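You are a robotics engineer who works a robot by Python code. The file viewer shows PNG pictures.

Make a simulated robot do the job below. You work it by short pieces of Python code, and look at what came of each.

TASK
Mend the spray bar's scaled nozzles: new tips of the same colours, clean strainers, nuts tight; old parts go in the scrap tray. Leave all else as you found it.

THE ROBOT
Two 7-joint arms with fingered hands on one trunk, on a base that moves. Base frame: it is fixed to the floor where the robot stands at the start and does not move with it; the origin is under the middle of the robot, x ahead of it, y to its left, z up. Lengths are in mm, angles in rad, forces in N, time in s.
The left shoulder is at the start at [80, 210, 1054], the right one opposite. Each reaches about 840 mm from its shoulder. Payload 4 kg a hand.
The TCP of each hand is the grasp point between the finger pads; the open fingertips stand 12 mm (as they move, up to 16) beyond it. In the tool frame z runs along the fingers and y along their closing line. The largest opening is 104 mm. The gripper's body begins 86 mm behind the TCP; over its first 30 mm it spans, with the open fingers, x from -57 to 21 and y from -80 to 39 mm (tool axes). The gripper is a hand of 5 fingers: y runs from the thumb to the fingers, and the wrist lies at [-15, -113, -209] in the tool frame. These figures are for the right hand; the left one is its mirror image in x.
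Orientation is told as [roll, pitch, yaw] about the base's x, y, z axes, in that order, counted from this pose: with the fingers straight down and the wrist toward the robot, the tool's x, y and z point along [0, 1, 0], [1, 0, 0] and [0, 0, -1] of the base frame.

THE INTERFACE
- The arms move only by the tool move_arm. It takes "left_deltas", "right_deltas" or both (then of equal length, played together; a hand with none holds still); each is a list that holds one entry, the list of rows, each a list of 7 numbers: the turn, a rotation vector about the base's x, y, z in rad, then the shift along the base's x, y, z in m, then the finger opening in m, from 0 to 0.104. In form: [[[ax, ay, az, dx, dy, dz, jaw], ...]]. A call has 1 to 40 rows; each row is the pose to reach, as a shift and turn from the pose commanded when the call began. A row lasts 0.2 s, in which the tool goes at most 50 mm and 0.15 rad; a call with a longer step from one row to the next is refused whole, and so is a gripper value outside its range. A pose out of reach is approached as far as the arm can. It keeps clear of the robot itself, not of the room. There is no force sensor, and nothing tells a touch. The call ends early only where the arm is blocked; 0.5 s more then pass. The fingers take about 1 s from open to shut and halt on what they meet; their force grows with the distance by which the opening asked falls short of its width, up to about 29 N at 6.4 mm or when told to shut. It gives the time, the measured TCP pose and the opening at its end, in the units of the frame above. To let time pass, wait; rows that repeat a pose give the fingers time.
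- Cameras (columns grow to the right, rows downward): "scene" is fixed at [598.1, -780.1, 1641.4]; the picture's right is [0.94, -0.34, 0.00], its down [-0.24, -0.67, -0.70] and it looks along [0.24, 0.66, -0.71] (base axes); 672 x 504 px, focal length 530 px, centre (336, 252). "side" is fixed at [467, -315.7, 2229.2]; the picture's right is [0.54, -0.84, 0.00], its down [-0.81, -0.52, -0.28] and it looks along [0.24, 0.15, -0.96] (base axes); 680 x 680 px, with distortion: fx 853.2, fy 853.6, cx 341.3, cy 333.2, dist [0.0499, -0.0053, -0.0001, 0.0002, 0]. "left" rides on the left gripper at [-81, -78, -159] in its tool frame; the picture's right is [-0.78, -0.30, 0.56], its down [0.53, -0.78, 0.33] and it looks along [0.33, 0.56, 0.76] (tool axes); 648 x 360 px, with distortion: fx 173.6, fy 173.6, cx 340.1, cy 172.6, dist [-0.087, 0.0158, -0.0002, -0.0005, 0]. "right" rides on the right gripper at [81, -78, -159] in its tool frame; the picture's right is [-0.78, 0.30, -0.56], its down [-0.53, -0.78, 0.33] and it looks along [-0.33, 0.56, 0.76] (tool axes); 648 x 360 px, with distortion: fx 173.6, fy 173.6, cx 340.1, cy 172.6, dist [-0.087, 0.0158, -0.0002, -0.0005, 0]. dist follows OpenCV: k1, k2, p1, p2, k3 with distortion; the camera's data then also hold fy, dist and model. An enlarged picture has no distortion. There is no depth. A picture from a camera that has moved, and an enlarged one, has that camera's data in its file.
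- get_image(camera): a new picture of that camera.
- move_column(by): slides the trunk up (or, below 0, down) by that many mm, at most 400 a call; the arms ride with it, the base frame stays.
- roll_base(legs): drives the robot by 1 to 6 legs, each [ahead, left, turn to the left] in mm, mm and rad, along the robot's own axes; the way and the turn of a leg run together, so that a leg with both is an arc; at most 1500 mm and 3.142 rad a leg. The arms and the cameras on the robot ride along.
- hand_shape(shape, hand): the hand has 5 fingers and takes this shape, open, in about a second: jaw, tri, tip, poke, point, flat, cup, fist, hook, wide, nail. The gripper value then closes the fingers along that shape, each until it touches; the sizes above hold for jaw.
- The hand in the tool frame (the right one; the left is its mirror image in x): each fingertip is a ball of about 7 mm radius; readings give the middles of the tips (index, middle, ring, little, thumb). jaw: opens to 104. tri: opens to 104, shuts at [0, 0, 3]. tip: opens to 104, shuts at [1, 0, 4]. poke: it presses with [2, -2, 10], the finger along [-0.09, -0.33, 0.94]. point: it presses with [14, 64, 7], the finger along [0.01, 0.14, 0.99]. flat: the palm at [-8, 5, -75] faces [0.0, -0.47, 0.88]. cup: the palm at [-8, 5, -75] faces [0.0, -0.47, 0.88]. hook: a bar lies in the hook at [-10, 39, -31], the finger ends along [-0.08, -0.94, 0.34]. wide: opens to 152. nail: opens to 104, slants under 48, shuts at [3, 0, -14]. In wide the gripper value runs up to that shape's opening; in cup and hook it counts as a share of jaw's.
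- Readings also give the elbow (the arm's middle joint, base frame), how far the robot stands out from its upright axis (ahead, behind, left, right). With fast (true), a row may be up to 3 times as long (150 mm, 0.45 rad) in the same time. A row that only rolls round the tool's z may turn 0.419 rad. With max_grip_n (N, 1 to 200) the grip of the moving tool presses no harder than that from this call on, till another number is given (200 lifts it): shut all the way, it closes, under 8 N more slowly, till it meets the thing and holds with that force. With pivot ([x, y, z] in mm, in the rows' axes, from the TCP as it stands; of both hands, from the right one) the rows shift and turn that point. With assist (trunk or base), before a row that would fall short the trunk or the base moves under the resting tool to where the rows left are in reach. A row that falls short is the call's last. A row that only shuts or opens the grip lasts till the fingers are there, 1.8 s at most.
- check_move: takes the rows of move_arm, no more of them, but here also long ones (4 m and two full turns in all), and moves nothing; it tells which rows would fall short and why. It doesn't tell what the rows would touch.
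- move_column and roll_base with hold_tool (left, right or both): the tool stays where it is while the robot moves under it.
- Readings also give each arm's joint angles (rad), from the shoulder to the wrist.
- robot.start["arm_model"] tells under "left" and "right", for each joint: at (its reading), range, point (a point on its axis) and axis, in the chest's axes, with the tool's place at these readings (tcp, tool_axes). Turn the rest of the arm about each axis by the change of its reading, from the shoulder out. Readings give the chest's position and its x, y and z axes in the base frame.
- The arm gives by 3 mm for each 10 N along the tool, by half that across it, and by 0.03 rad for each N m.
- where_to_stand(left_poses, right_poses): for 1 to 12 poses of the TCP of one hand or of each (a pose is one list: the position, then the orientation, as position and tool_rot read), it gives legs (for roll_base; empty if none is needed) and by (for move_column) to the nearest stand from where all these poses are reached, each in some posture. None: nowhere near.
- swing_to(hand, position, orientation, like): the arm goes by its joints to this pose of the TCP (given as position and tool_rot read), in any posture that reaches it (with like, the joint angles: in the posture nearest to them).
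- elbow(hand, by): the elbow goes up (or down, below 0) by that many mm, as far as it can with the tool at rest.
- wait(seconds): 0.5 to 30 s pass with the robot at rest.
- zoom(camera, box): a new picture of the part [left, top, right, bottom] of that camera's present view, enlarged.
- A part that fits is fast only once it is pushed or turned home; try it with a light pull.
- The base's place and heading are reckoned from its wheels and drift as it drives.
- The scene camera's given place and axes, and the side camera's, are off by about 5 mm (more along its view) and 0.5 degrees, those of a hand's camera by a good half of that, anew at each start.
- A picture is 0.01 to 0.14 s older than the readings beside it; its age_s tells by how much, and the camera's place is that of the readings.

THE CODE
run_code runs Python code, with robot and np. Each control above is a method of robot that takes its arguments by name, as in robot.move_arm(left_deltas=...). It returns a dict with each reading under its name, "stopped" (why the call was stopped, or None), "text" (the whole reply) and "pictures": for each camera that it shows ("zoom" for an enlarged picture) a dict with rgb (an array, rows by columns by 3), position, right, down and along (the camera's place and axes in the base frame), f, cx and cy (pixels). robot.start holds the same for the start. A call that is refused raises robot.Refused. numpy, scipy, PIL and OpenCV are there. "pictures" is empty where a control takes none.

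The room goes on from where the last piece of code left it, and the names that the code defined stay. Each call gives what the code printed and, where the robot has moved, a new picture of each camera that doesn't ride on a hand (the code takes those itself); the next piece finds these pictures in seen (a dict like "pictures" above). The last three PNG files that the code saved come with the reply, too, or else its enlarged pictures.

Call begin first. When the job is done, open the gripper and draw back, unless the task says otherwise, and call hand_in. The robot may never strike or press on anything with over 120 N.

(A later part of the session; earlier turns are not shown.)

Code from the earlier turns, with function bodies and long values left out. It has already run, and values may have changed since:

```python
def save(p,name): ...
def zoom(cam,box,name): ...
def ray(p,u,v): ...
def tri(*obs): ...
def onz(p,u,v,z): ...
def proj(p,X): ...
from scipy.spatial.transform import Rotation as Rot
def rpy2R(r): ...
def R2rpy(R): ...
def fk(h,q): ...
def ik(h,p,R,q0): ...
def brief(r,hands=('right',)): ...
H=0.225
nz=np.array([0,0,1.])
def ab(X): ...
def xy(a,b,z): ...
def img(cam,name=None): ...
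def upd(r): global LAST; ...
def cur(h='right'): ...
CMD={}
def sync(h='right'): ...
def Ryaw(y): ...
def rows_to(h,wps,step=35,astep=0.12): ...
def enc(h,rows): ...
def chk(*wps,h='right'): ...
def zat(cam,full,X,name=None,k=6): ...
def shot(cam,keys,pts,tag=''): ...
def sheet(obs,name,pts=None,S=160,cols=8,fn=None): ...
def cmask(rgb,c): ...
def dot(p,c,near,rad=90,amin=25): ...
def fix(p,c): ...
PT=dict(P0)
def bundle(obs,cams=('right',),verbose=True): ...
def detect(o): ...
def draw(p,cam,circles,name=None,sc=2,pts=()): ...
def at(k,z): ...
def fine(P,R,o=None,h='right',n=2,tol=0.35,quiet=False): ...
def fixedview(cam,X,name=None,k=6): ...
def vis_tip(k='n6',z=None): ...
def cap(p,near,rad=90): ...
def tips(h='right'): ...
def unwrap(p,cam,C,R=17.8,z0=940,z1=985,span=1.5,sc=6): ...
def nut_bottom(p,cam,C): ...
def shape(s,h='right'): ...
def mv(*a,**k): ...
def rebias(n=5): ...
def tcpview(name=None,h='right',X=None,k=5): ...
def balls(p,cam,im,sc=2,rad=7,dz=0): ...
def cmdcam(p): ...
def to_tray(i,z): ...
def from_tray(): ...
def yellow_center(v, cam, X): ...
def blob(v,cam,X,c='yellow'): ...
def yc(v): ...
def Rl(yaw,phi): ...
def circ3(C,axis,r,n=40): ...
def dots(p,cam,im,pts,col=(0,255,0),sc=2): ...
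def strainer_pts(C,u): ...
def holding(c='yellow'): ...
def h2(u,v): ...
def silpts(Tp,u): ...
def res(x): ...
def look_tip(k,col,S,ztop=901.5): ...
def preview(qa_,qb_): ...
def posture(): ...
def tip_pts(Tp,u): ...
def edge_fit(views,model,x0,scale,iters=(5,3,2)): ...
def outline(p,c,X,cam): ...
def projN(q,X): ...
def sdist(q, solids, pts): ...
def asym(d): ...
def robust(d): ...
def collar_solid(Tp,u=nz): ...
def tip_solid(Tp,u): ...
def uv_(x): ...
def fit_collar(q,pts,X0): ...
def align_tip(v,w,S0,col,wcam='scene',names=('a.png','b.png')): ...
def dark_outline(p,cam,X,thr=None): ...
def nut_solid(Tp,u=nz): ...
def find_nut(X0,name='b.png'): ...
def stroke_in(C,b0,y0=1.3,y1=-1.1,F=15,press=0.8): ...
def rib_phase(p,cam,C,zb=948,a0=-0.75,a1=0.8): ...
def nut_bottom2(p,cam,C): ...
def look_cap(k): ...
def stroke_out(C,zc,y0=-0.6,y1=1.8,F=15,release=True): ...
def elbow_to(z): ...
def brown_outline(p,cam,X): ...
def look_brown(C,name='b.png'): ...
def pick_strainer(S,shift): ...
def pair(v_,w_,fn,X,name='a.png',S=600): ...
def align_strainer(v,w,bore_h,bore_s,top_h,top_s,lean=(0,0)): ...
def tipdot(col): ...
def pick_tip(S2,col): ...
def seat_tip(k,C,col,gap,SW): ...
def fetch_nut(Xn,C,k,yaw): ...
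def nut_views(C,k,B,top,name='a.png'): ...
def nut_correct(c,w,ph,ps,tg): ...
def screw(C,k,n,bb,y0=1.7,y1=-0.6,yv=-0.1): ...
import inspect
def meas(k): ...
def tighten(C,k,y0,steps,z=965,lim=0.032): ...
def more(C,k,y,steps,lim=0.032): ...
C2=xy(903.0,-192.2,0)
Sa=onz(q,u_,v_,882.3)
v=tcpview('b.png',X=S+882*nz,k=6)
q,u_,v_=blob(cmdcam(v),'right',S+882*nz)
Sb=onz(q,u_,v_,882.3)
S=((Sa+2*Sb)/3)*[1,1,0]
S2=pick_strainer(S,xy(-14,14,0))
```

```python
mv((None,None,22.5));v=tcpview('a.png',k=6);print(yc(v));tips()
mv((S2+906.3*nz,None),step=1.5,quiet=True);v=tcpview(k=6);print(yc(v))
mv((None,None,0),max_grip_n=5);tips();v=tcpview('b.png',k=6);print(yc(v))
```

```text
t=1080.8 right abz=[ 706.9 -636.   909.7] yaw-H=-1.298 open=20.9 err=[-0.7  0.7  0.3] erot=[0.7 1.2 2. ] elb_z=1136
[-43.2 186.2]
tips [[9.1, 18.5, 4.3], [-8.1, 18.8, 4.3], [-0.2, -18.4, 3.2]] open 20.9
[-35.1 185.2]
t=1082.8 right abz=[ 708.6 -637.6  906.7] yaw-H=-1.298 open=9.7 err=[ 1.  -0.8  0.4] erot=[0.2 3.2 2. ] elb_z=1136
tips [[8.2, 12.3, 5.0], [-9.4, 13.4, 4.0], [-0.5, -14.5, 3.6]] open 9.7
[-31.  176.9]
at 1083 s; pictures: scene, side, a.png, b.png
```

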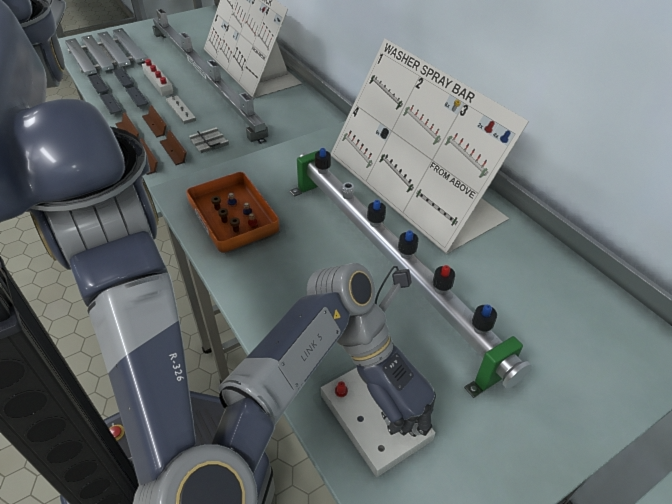

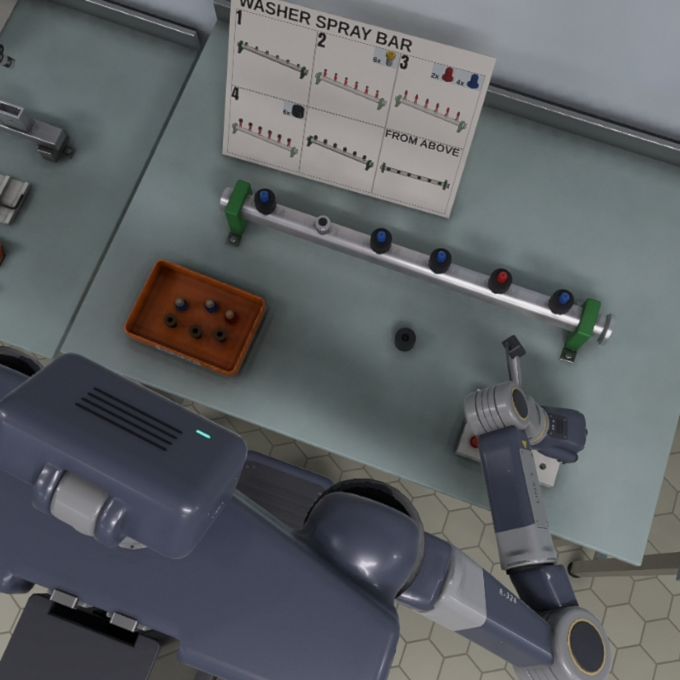

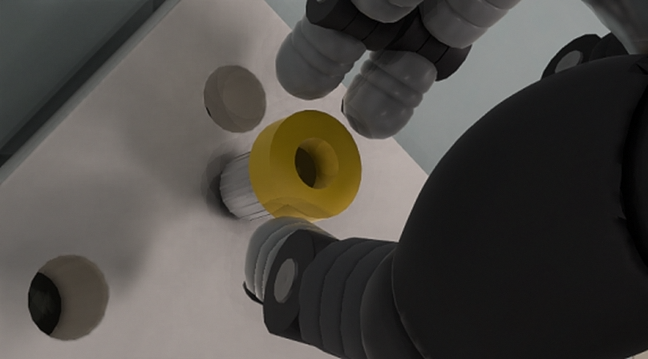

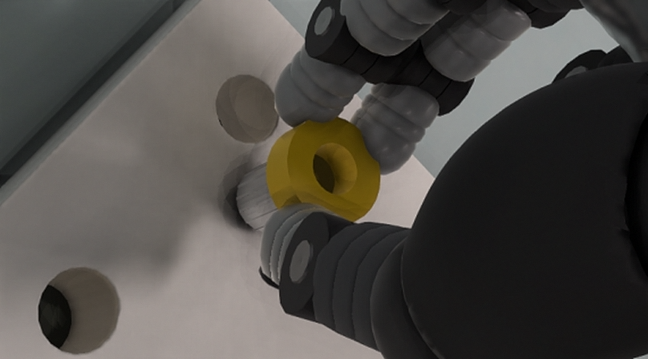

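```python
mv((S2+920*nz,None),step=2.5,quiet=True);holding()
mv((S2+950*nz,None),step=8,quiet=True);holding()
mv((xy(760,-520,960),H-0.7),step=12,astep=0.06,quiet=True);holding();posture()
mv((xy(800,-300,990),H-0.1),step=12,astep=0.06,quiet=True);holding();posture()
mv((xy(840,-220,1030),H+0.05),(C2+1030*nz,None),step=10,astep=0.06,quiet=True);holding();posture()
elbow_to(1070)
mv((C2+995*nz,None),step=5);holding();posture()
v=tcpview('a.png',X=C2+975*nz,k=7);w=fixedview('scene',at('n2',975),'b.png',k=10)
```

```text
blob [-30.6 177.7] 10.6
blob [-30.4 177.6] 10.6
blob [-30.6 177.2] 10.6
[1.335, 1.168, -1.822, 2.129, 0.452, -1.56, 1.541] elbow [ 473.9 -694.9 1157.5] chest z 1271.7
blob [-33.6 179.7] 9.4
[0.635, 1.19, -1.639, 2.012, 0.552, -1.59, 1.433] elbow [ 640.7 -602.7 1161.1] chest z 1273.0
blob [-33.5 179.3] 9.8
[0.218, 1.328, -1.419, 1.489, 0.717, -1.445, 1.183] elbow [ 708.7 -501.5 1196.8] chest z 1273.0
[-0.007, 0.913, -0.803, 1.491, 0.213, -1.653, 0.771] elbow [ 656.9 -429.9 1080.7] chest z 1273.1
t=1100.5 right abz=[ 902.4 -191.1  995.2] yaw-H=0.053 open=11.1 err=[-0.6  1.1  0.2] erot=[-0.1  1.   3. ] elb_z=1063
blob [-32.3 176.5] 11.1
[0.01, 0.838, -0.836, 1.471, 0.168, -1.569, 0.782] elbow [ 640.9 -434.2 1062.6] chest z 1273.0
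at 1100 s; pictures: scene, side, a.png, b.png
```

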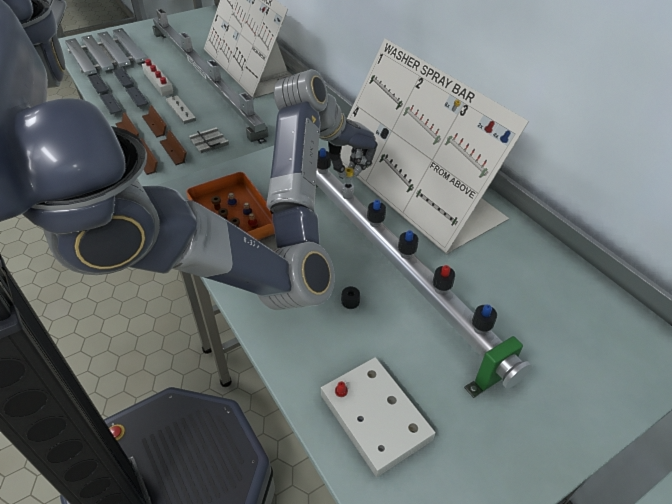

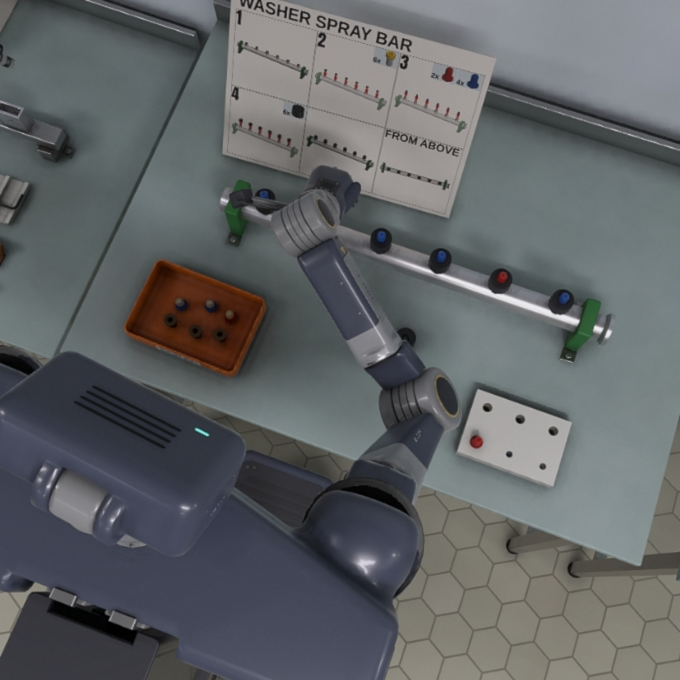

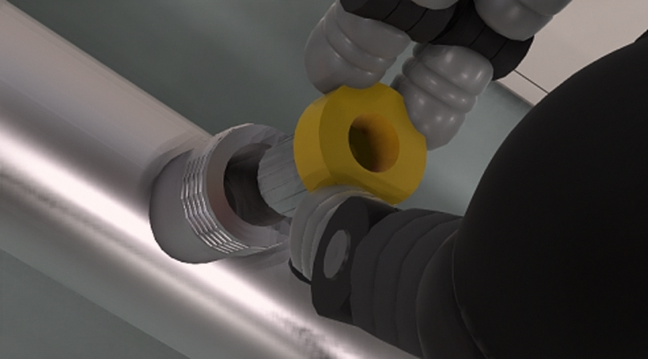

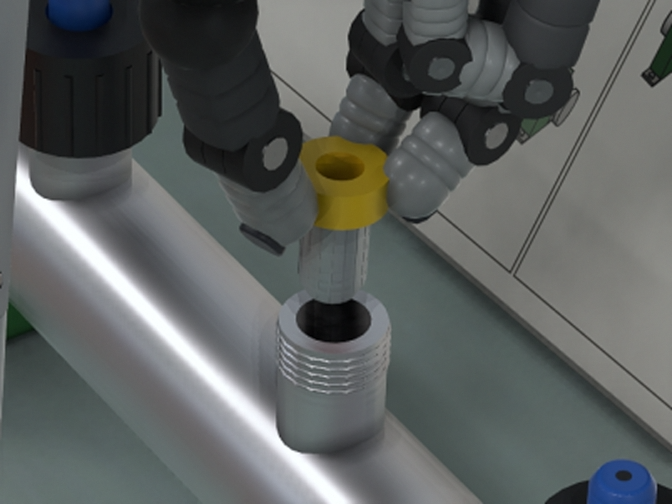

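```python
off=align_strainer(v,w,(259,184),(333.5,320),(374,143),(340,166))
```

```text
bore [ 902.9 -192.3  959.4] in CMD frame [ 903.  -190.9  959.4] top [ 902.9 -192.5  998.6] [np.float64(0.04800869849094972), np.float64(0.04800869849131367)] end-bore [ 0.1 -0.3  8.9]
at 1100 s; pictures: a.png
```

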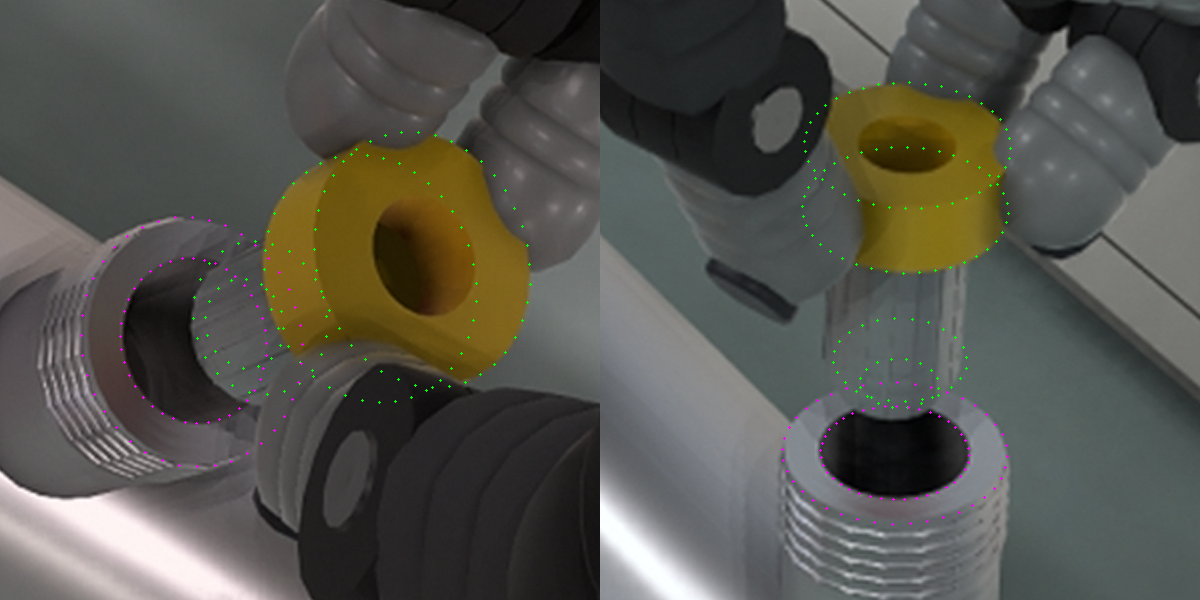

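```python
off=align_strainer(v,w,(259,184),(333.5,320),(374,143),(340,166),lean=(0.045,0.012))
```

```text
bore [ 902.9 -192.3  959.4] in CMD frame [ 903.  -190.9  959.4] top [ 902.9 -192.5  998.6] [np.float64(0.04800869849094972), np.float64(0.04800869849131367)] end-bore [-1.3 -0.6  8.9]
at 1100 s; pictures: a.png
```

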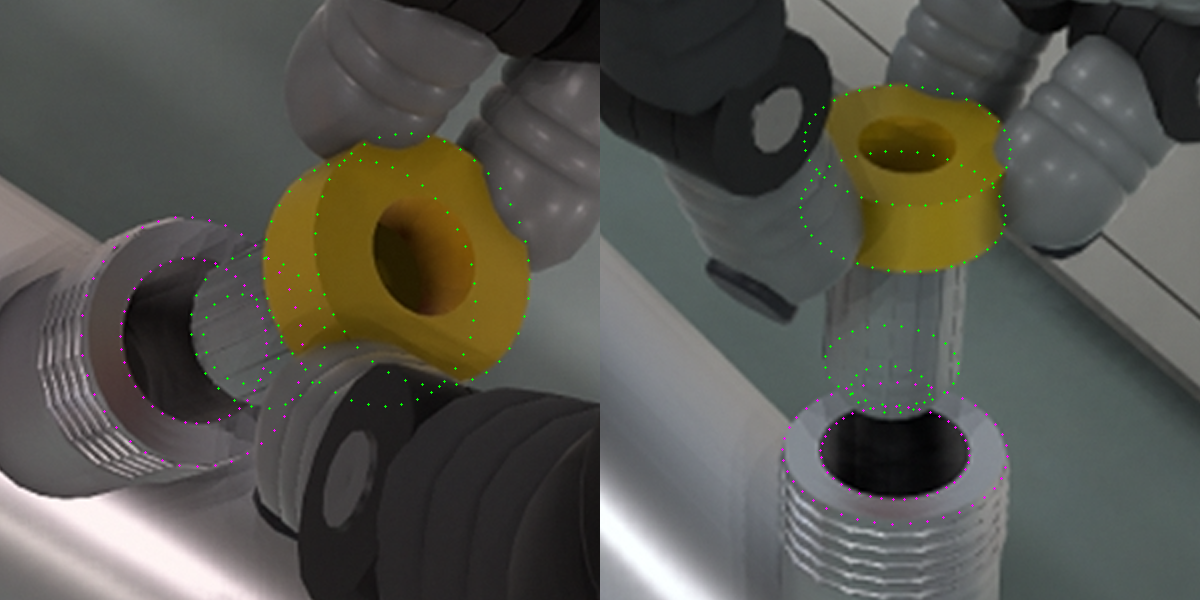

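```python
P0=CMD['right'][0].copy();P=P0+xy(1.1,0.6,0)
mv((P-3*nz,None),step=1.5,quiet=True);mv((P-15*nz,None),step=1.5);holding();tips()
v=tcpview('a.png',X=C2+970*nz,k=7);w=fixedview('scene',at('n2',975),'b.png',k=10)
```

```text
t=1103.6 right abz=[ 904.3 -192.2  978.7] yaw-H=0.053 open=11.1 err=[ 0.2 -0.6 -1.3] erot=[-0.1  1.   3. ] elb_z=1056
blob [-32.4 176.5] 11.1
tips [[8.8, 13.4, 4.2], [-9.0, 13.2, 4.7], [0.0, -14.5, 2.7]] open 11.1
at 1104 s; pictures: scene, side, a.png, b.png
```

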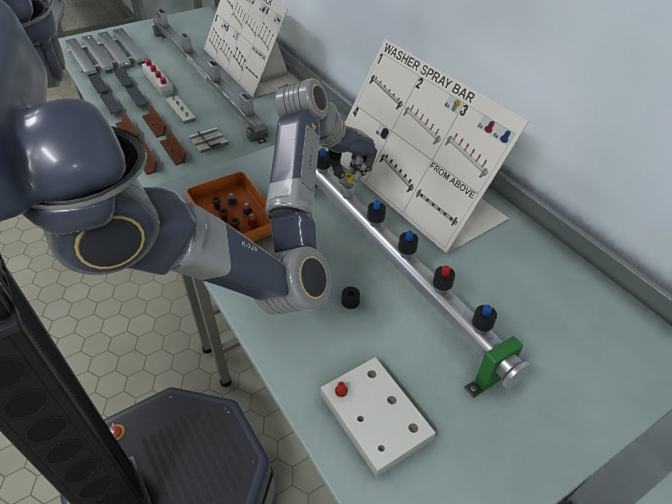

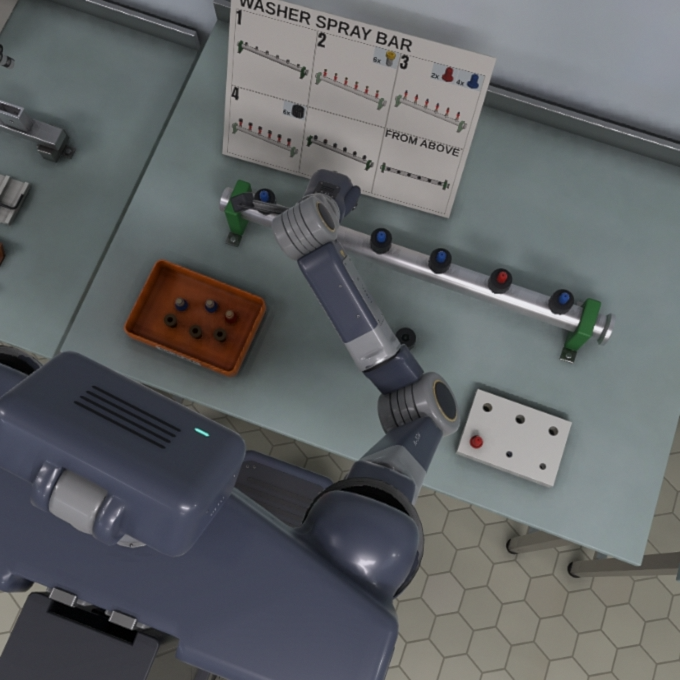

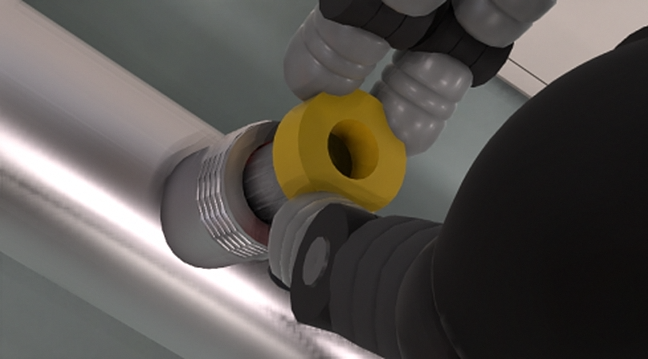

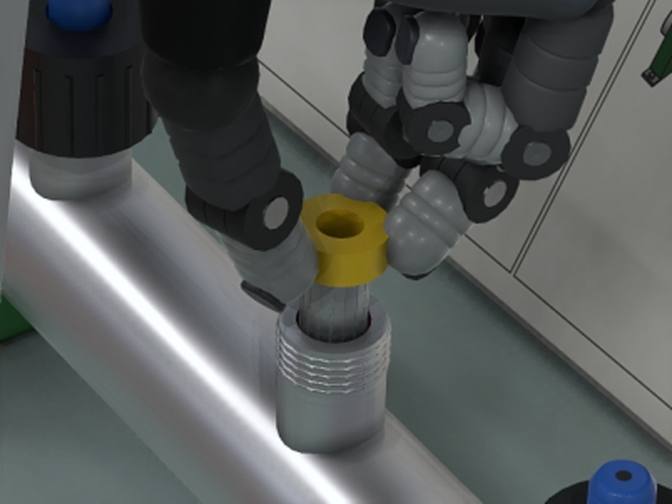

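```python
mv((P0+xy(0.4,0.3,0)-30.3*nz,None),step=1.5);holding();tips()
mv((None,None,34),quiet=True);mv((CMD['right'][0]+45*nz,None),step=8)
w=fixedview('scene',at('n2',968),k=10)
SW=fit_collar(*outline(w,'yellow',C2+963*nz,'scene'),C2+967.6*nz);print(ab(SW))
draw(w,'scene',[(SW,10.3),(SW-8*nz,10.3),(SW,4.8)],'a.png');tcpview('b.png',X=SW,k=6)
```

```text
t=1106.0 right abz=[ 904.3 -191.7  967.6] yaw-H=0.052 open=11.4 err=[0.9 0.2 2.9] erot=[ 1.4 -6.9  2. ] elb_z=1047
blob [-33.2 177.4] 11.4
tips [[8.8, 13.4, 4.2], [-8.4, 11.6, 4.3], [0.0, -14.5, 2.7]] open 11.4
t=1109.3 right abz=[ 902.  -191.4 1010.9] yaw-H=0.053 open=31.6 err=[-1.4  0.5  1.2] erot=[ 2.  -0.9  3. ] elb_z=1069
[ 902.4 -192.   967.6]
at 1109 s; pictures: scene, side, a.png, b.png
```

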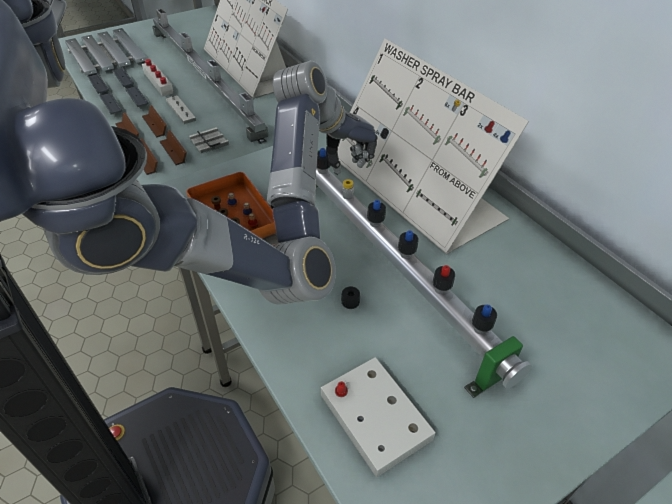

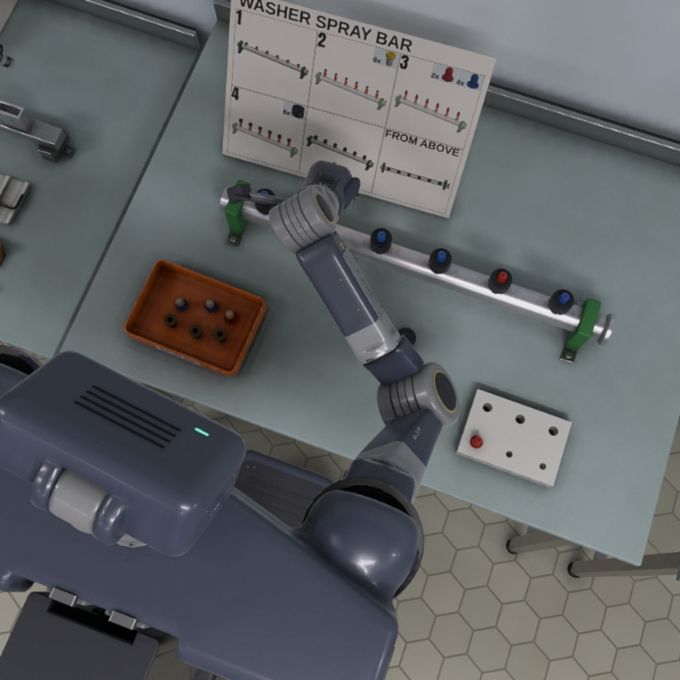

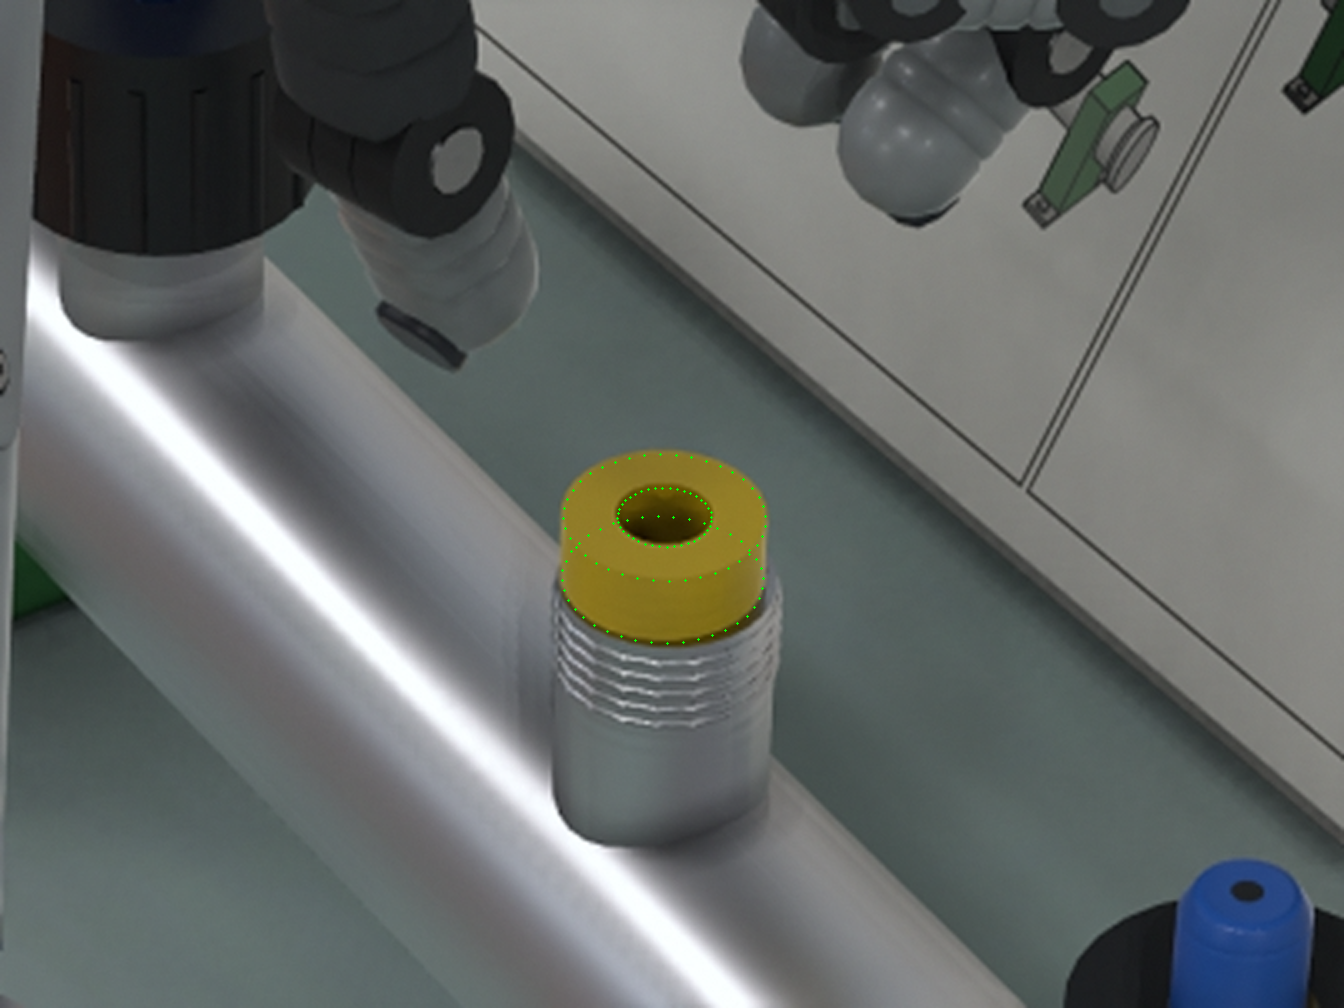

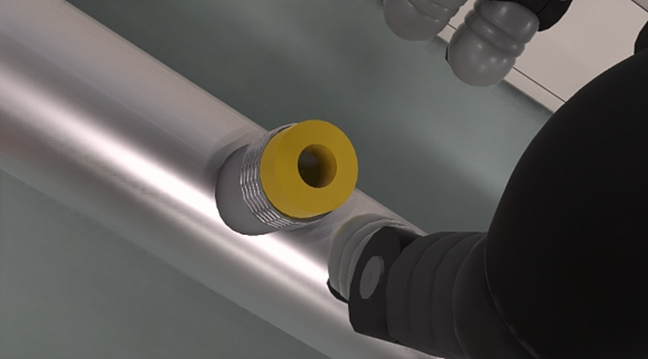

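```python
mv((C2+1035*nz,None),step=15,quiet=True);elbow_to(1200)
S=PT['red']*[1,1,0];print(ab(S))
mv((xy(830,-300,1040),H),(xy(750,-480,1020),H-0.5),(S+975*nz,H-0.8),step=30);posture()
shape('tip');mv((None,None,32),quiet=True)
mv((S+915*nz,None),step=12);posture()
S2,v,o=look_tip('red','red',S);save(v,'a.png')
```

```text
[0.216, 1.342, -1.408, 1.492, 0.726, -1.456, 1.182] elbow [ 708.9 -501.6 1198.9] chest z 1272.0
[ 661.  -540.9    0. ]
t=1115.3 right abz=[ 661.2 -541.3  975.5] yaw-H=-0.795 open=31.6 err=[ 0.2 -0.4  0.5] erot=[-1.5 -4.2  5. ] elb_z=1170
[1.726, 1.189, -2.019, 2.424, 0.34, -1.583, 1.567] elbow [ 366.  -696.6 1169.6] chest z 1272.9
[[0.6, 58.3, 1.8], [-9.5, -3.7, -43.2], [-25.6, -6.9, -55.1], [-36.2, -8.1, -61.5], [-0.5, -59.0, 2.3]] 92.8
t=1120.6 right abz=[ 659.9 -541.4  915.1] yaw-H=-0.795 open=32.0 err=[-1.2 -0.5  0.1] erot=[ 2.1 -3.6  5. ] elb_z=1180
[1.669, 1.223, -2.286, 2.3, 0.164, -1.428, 1.778] elbow [ 384.8 -704.6 1180.4] chest z 1270.3
tip seen at [ 662.6 -541.1  901.5]
at 1121 s; pictures: scene, side, a.png
```

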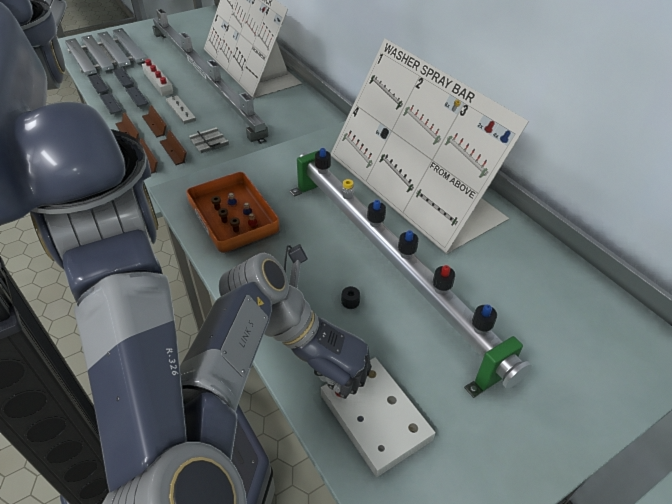

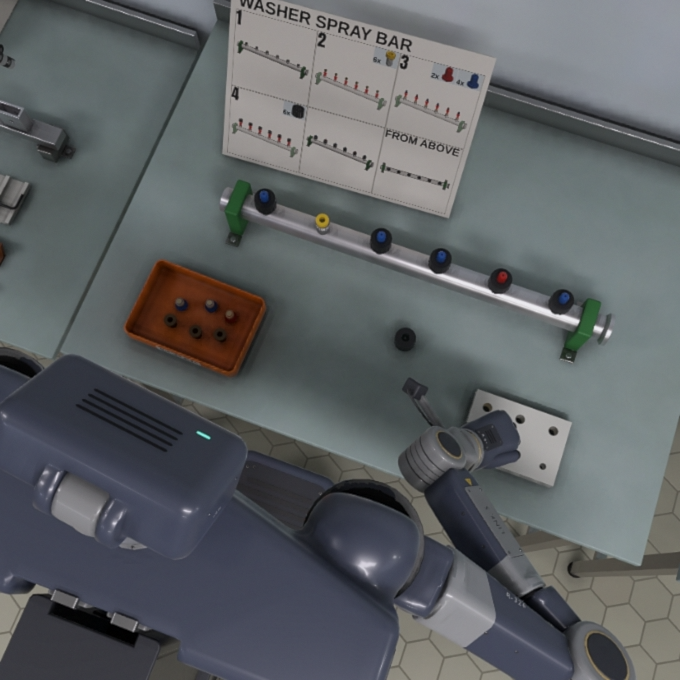

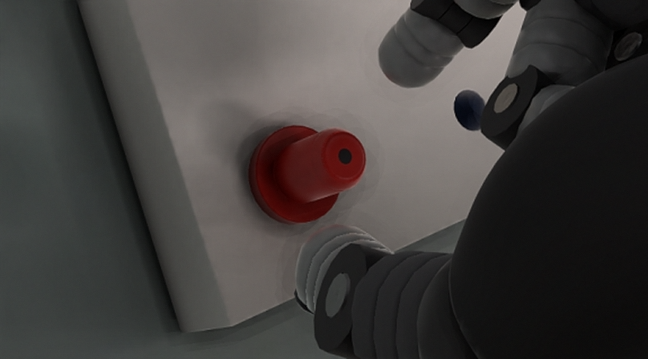

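```python
pick_tip(S2,'red')
```

```text
tip seen at [ 661.8 -540.9  901.5]
t=1122.5 right abz=[ 660.7 -541.2  893.4] yaw-H=-0.795 open=32.0 err=[-1.   0.3 -0.6] erot=[ 1.4 -2.8  5. ] elb_z=1176
t=1124.2 right abz=[ 661.  -541.5  893.6] yaw-H=-0.795 open=8.1 err=[-0.7 -0.1 -0.4] erot=[-0.1 -4.2  5. ] elb_z=1176
tips [[0.3, 9.1, 5.1], [-8.5, -3.4, -51.9], [-0.8, -14.7, 3.1]] open 8.1
orifice px [-12.1 189.5] 8.1
t=1126.1 right abz=[ 661.2 -542.4  912.7] yaw-H=-0.795 open=7.2 err=[-0.6 -1.   0.7] erot=[-0.1 -4.2  5. ] elb_z=1181
tips [[1.6, 7.5, 4.6], [-9.6, -2.8, -54.2], [-0.8, -14.7, 3.1]] open 7.2
orifice px [-12.1 188.1] 7.2
t=1129.3 right abz=[ 768.9 -499.3 1001.9] yaw-H=-0.497 open=7.2 err=[-1.1  0.7  1.9] erot=[-2.9 -5.3  3. ] elb_z=1216
orifice px [-11.9 187.8] 7.2
[1.293, 1.358, -1.751, 2.18, 0.648, -1.452, 1.454] elbow [ 493.8 -706.6 1215.7] chest z 1271.8
at 1129 s; pictures: scene, side, b.png
```

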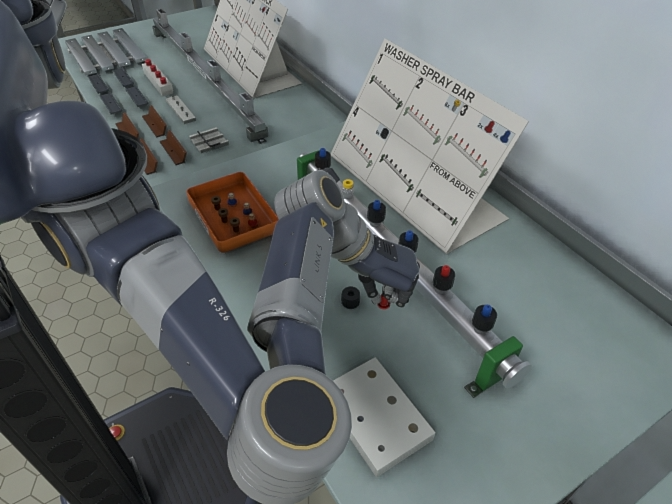

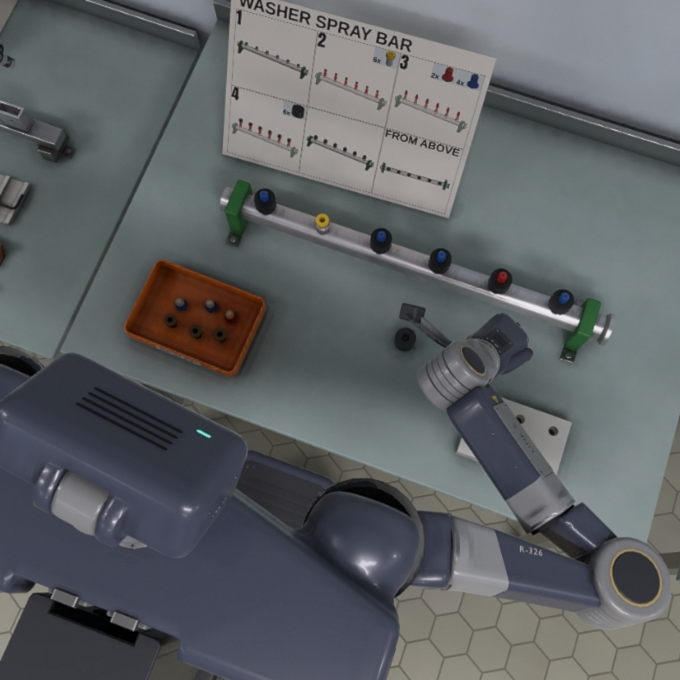

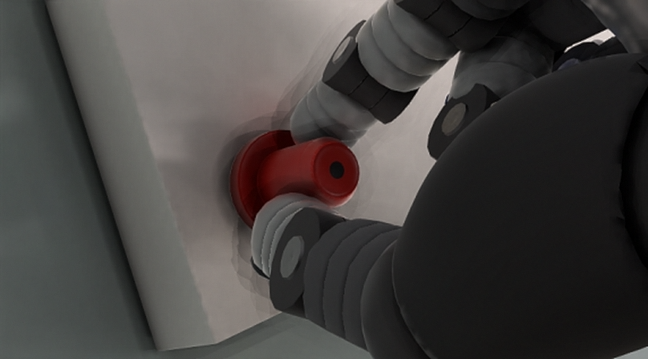

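```python
mv((xy(820,-280,1030),H),(C2+1030*nz,H+0.05),step=14,astep=0.06,quiet=True);tipdot('red')
elbow_to(1070)
mv((C2+999*nz,None),step=5);tipdot('red');posture()
v=tcpview(X=C2+980*nz,k=7);w=fixedview('scene',at('n2',980),k=10)
off,u,gap=align_tip(v,w,SW,'red')
```

```text
orifice px [-12.5 191.5] 6.9
[-0.01, 0.913, -0.798, 1.487, 0.209, -1.653, 0.768] elbow [ 657.5 -429.6 1078.8] chest z 1272.8
t=1138.7 right abz=[ 902.1 -192.4 1000.3] yaw-H=0.053 open=5.1 err=[-0.9 -0.2  1.3] erot=[0. 0. 3.] elb_z=1065
orifice px [-16.  191.7] 5.1
[0.005, 0.848, -0.827, 1.473, 0.169, -1.583, 0.778] elbow [ 644.9 -434.2 1065. ] chest z 1272.8
collar [ 902.4 -192.   967.6] hand-cam shift [ 0.3 -1.6  0. ]
lean % [-7.3  2.7] spigot - hole [-2.3 -0.6 15. ] flange gap 17.696665084081815
at 1139 s; pictures: scene, side, a.png
```

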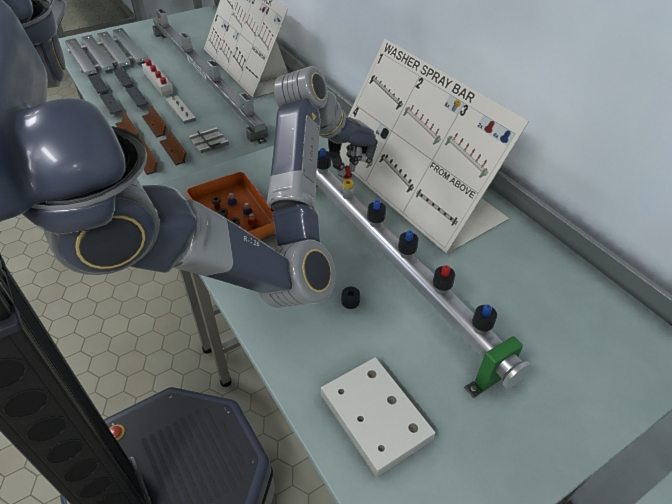

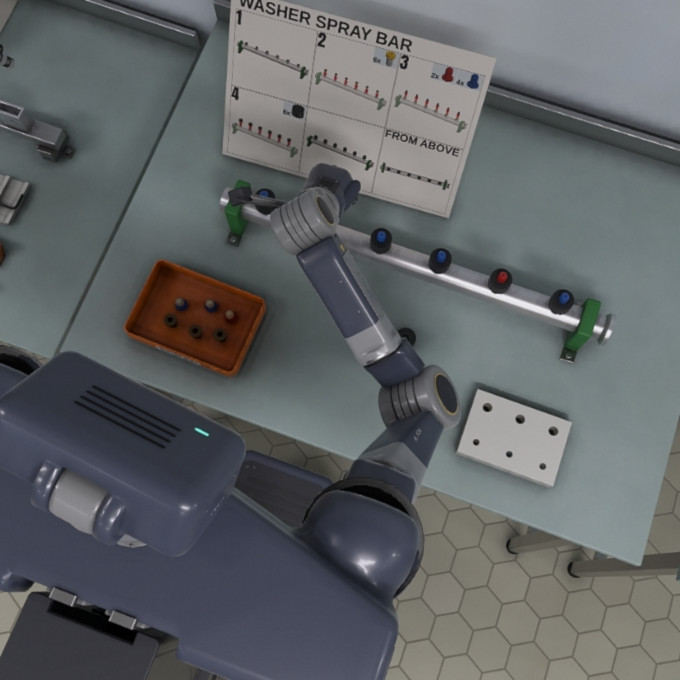

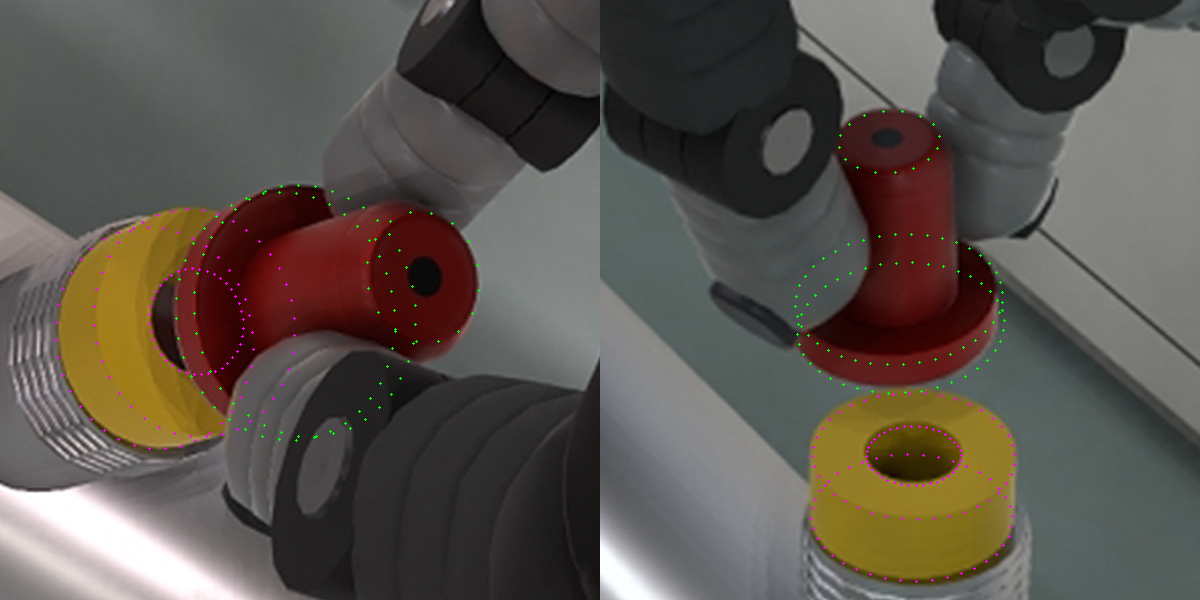

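```python
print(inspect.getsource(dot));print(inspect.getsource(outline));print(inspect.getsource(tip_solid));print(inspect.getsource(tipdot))
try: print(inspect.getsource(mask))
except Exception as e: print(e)
save(v,'a.png');save(w,'b.png')
print(w['rgb'][::1][135:200:5,328])
```

```text
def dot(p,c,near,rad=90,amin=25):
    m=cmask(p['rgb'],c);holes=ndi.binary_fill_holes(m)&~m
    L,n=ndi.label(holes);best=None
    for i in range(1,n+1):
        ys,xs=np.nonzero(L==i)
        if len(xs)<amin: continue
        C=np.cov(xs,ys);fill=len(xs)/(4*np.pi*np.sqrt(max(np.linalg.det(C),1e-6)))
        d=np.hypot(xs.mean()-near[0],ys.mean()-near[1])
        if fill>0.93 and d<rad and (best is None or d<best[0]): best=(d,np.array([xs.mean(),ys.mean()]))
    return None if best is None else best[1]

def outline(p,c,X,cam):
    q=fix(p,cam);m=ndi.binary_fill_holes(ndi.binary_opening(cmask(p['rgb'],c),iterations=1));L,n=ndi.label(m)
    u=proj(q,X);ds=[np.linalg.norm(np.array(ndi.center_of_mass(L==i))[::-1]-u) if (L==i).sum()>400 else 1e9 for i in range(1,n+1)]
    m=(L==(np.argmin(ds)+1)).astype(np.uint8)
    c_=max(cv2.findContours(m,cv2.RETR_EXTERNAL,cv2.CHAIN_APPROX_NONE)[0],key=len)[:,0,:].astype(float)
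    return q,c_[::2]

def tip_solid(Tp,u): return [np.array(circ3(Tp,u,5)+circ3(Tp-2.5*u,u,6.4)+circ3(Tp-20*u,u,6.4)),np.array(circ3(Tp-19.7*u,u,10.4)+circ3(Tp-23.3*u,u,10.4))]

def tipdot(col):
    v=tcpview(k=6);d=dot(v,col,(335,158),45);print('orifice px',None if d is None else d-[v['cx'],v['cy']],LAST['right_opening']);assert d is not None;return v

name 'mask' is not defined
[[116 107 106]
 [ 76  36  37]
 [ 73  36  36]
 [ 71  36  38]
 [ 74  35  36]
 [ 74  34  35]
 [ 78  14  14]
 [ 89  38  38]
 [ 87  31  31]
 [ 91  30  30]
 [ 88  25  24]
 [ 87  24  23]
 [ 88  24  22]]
at 1139 s; pictures: a.png, b.png
```

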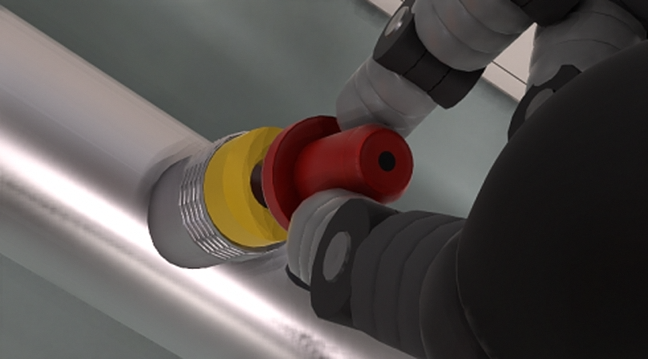

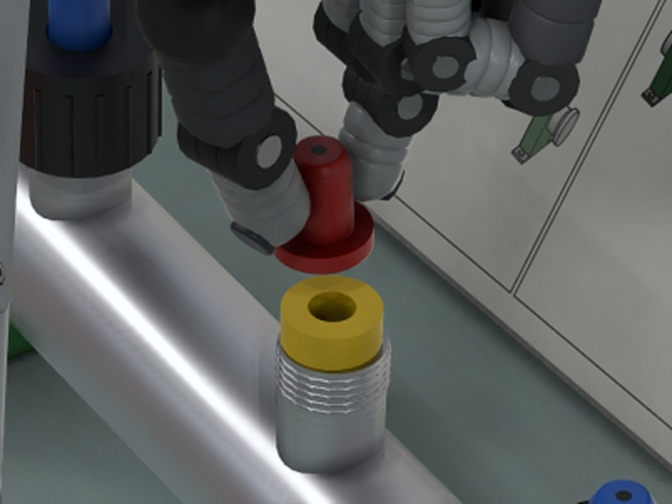

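```python
_cmask0=cmask
def cmask(rgb,c):
    if c!='red': return _cmask0(rgb,c)
    r_,g_,b_=[rgb[...,i].astype(float) for i in range(3)]
    return (r_>1.45*g_+4)&(r_>1.4*b_+4)&(r_>25)
off,u,gap=align_tip(v,w,SW,'red')
```

```text
collar [ 902.4 -192.   967.6] hand-cam shift [ 0.3 -1.6  0. ]
orifice [ 898.1 -191.8 1008.9] [np.float64(0.03854563299742296), np.float64(0.038545632997736945)]
lean % [-7.2 -6. ] spigot - hole [-2.4  1.7 15.1] flange gap 17.832773785482914
at 1139 s; pictures: a.png
```

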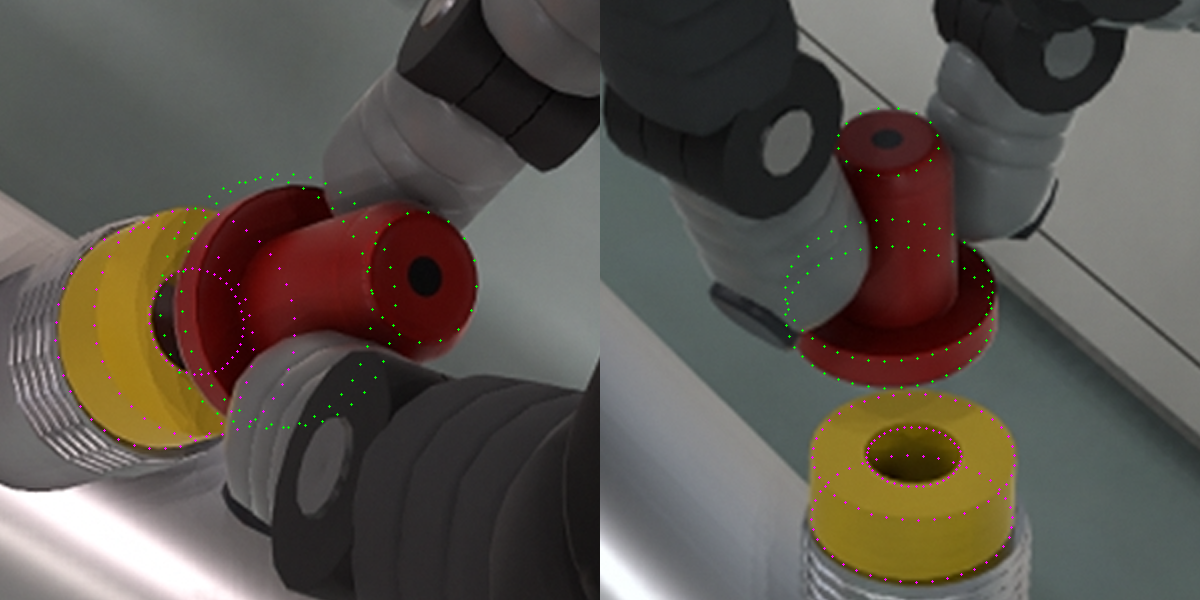

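```python
def cmask(rgb,c):
    if c!='red' or rgb.shape[0]==360: return _cmask0(rgb,c)
    r_,g_,b_=[rgb[...,i].astype(float) for i in range(3)]
    return (r_>1.5*g_+4)&(r_>1.45*b_+4)&(r_>25)
print(v['rgb'].shape,w['rgb'].shape)
off,u,gap=align_tip(v,w,SW,'red')
```

```text
(359, 648, 3) (504, 672, 3)
collar [ 902.4 -192.   967.6] hand-cam shift [ 0.3 -1.6  0. ]
orifice [ 898.  -191.8 1009. ] [np.float64(0.015659700274718667), np.float64(0.01565970027453322)]
lean % [-7.3 -6.1] spigot - hole [-2.3  1.8 15.2] flange gap 17.848259162424824
at 1139 s; pictures: a.png
```

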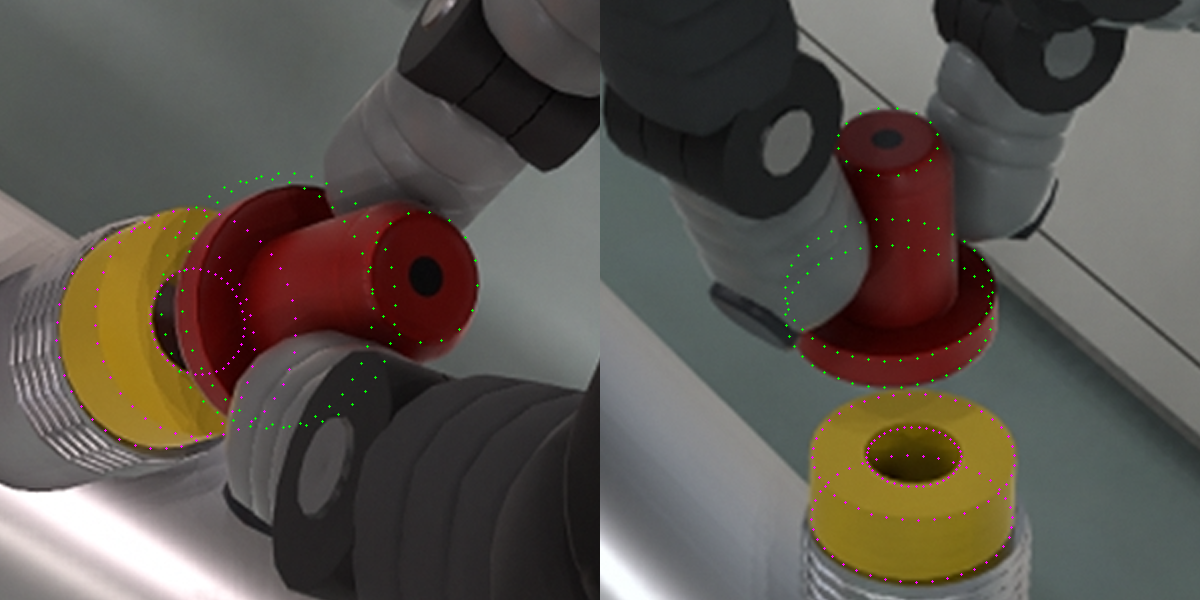

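```python
def cmask(rgb,c):
    if c!='red' or rgb.shape[0]<400: return _cmask0(rgb,c)
    r_,g_,b_=[rgb[...,i].astype(float) for i in range(3)]
    return (r_>1.5*g_+4)&(r_>1.45*b_+4)&(r_>25)
off,u,gap=align_tip(v,w,SW,'red')
```

```text
collar [ 902.4 -192.   967.6] hand-cam shift [ 0.3 -1.6  0. ]
orifice [ 898.1 -191.7 1008.9] [np.float64(0.018878246926615286), np.float64(0.018878246926738458)]
lean % [-6.8  2.7] spigot - hole [-2.6 -0.4 15.5] flange gap 18.167744423532213
at 1139 s; pictures: a.png
```

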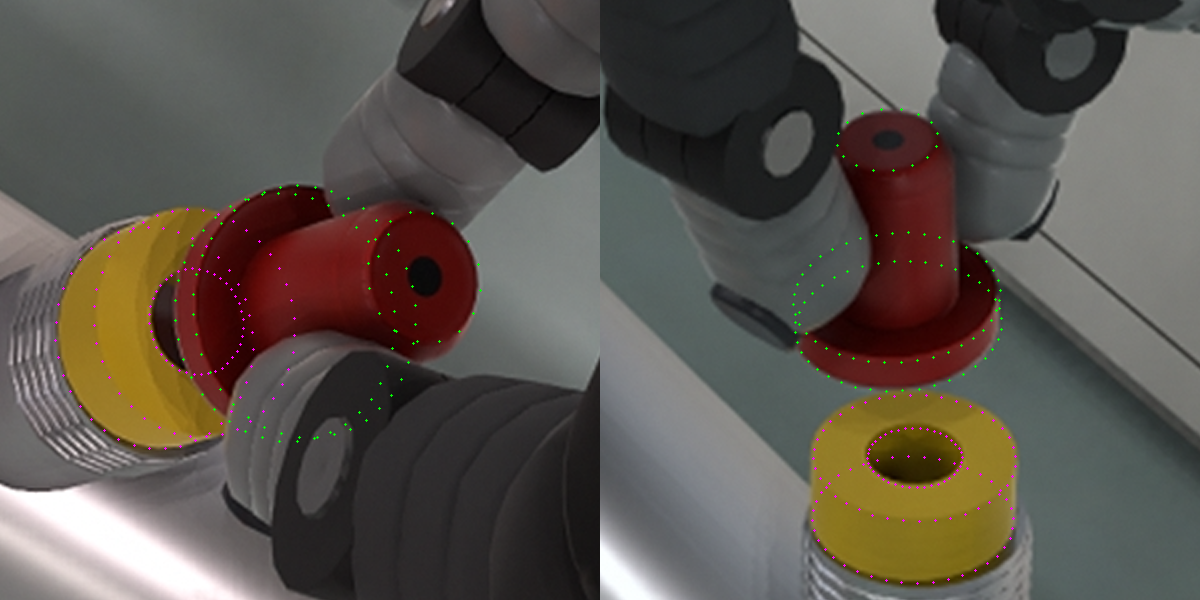

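```python
def upright(u,off,dz):
    P,Q=CMD['right'];Rr=Rot.from_rotvec(np.cross(u,nz)).as_matrix()
    sp=SW+off   # spigot end (vision frame)
    rel=-(26-9.0)*u; rel_new=Rr@rel   # TCP about 9 mm under the tip top
    newoff=off+(rel_new-rel)
    mv((P-newoff*[1,1,0]-dz*nz,Rr@Q),step=2,astep=0.02)
upright(u,off,7);tipdot('red')
v=tcpview(X=C2+976*nz,k=7);w=fixedview('scene',at('n2',978),k=10)
off,u,gap=align_tip(v,w,SW,'red')
```

```text
t=1140.0 right abz=[ 906.6 -191.7  993.4] yaw-H=0.051 open=5.6 err=[-0.2  0.6  1.4] erot=[-0.9  1.   0. ] elb_z=1067
orifice px [-13.4 188.3] 5.6
collar [ 902.1 -192.3  967.6] hand-cam shift [-0.2 -1.9  0. ]
orifice [ 902.9 -192.6 1002.4] [np.float64(0.09501144459999096), np.float64(0.09501144459992779)]
lean % [ 2.6 -0.3] spigot - hole [-0.  -0.2  8.9] flange gap 11.63161191606764
at 1140 s; pictures: scene, side, a.png
```

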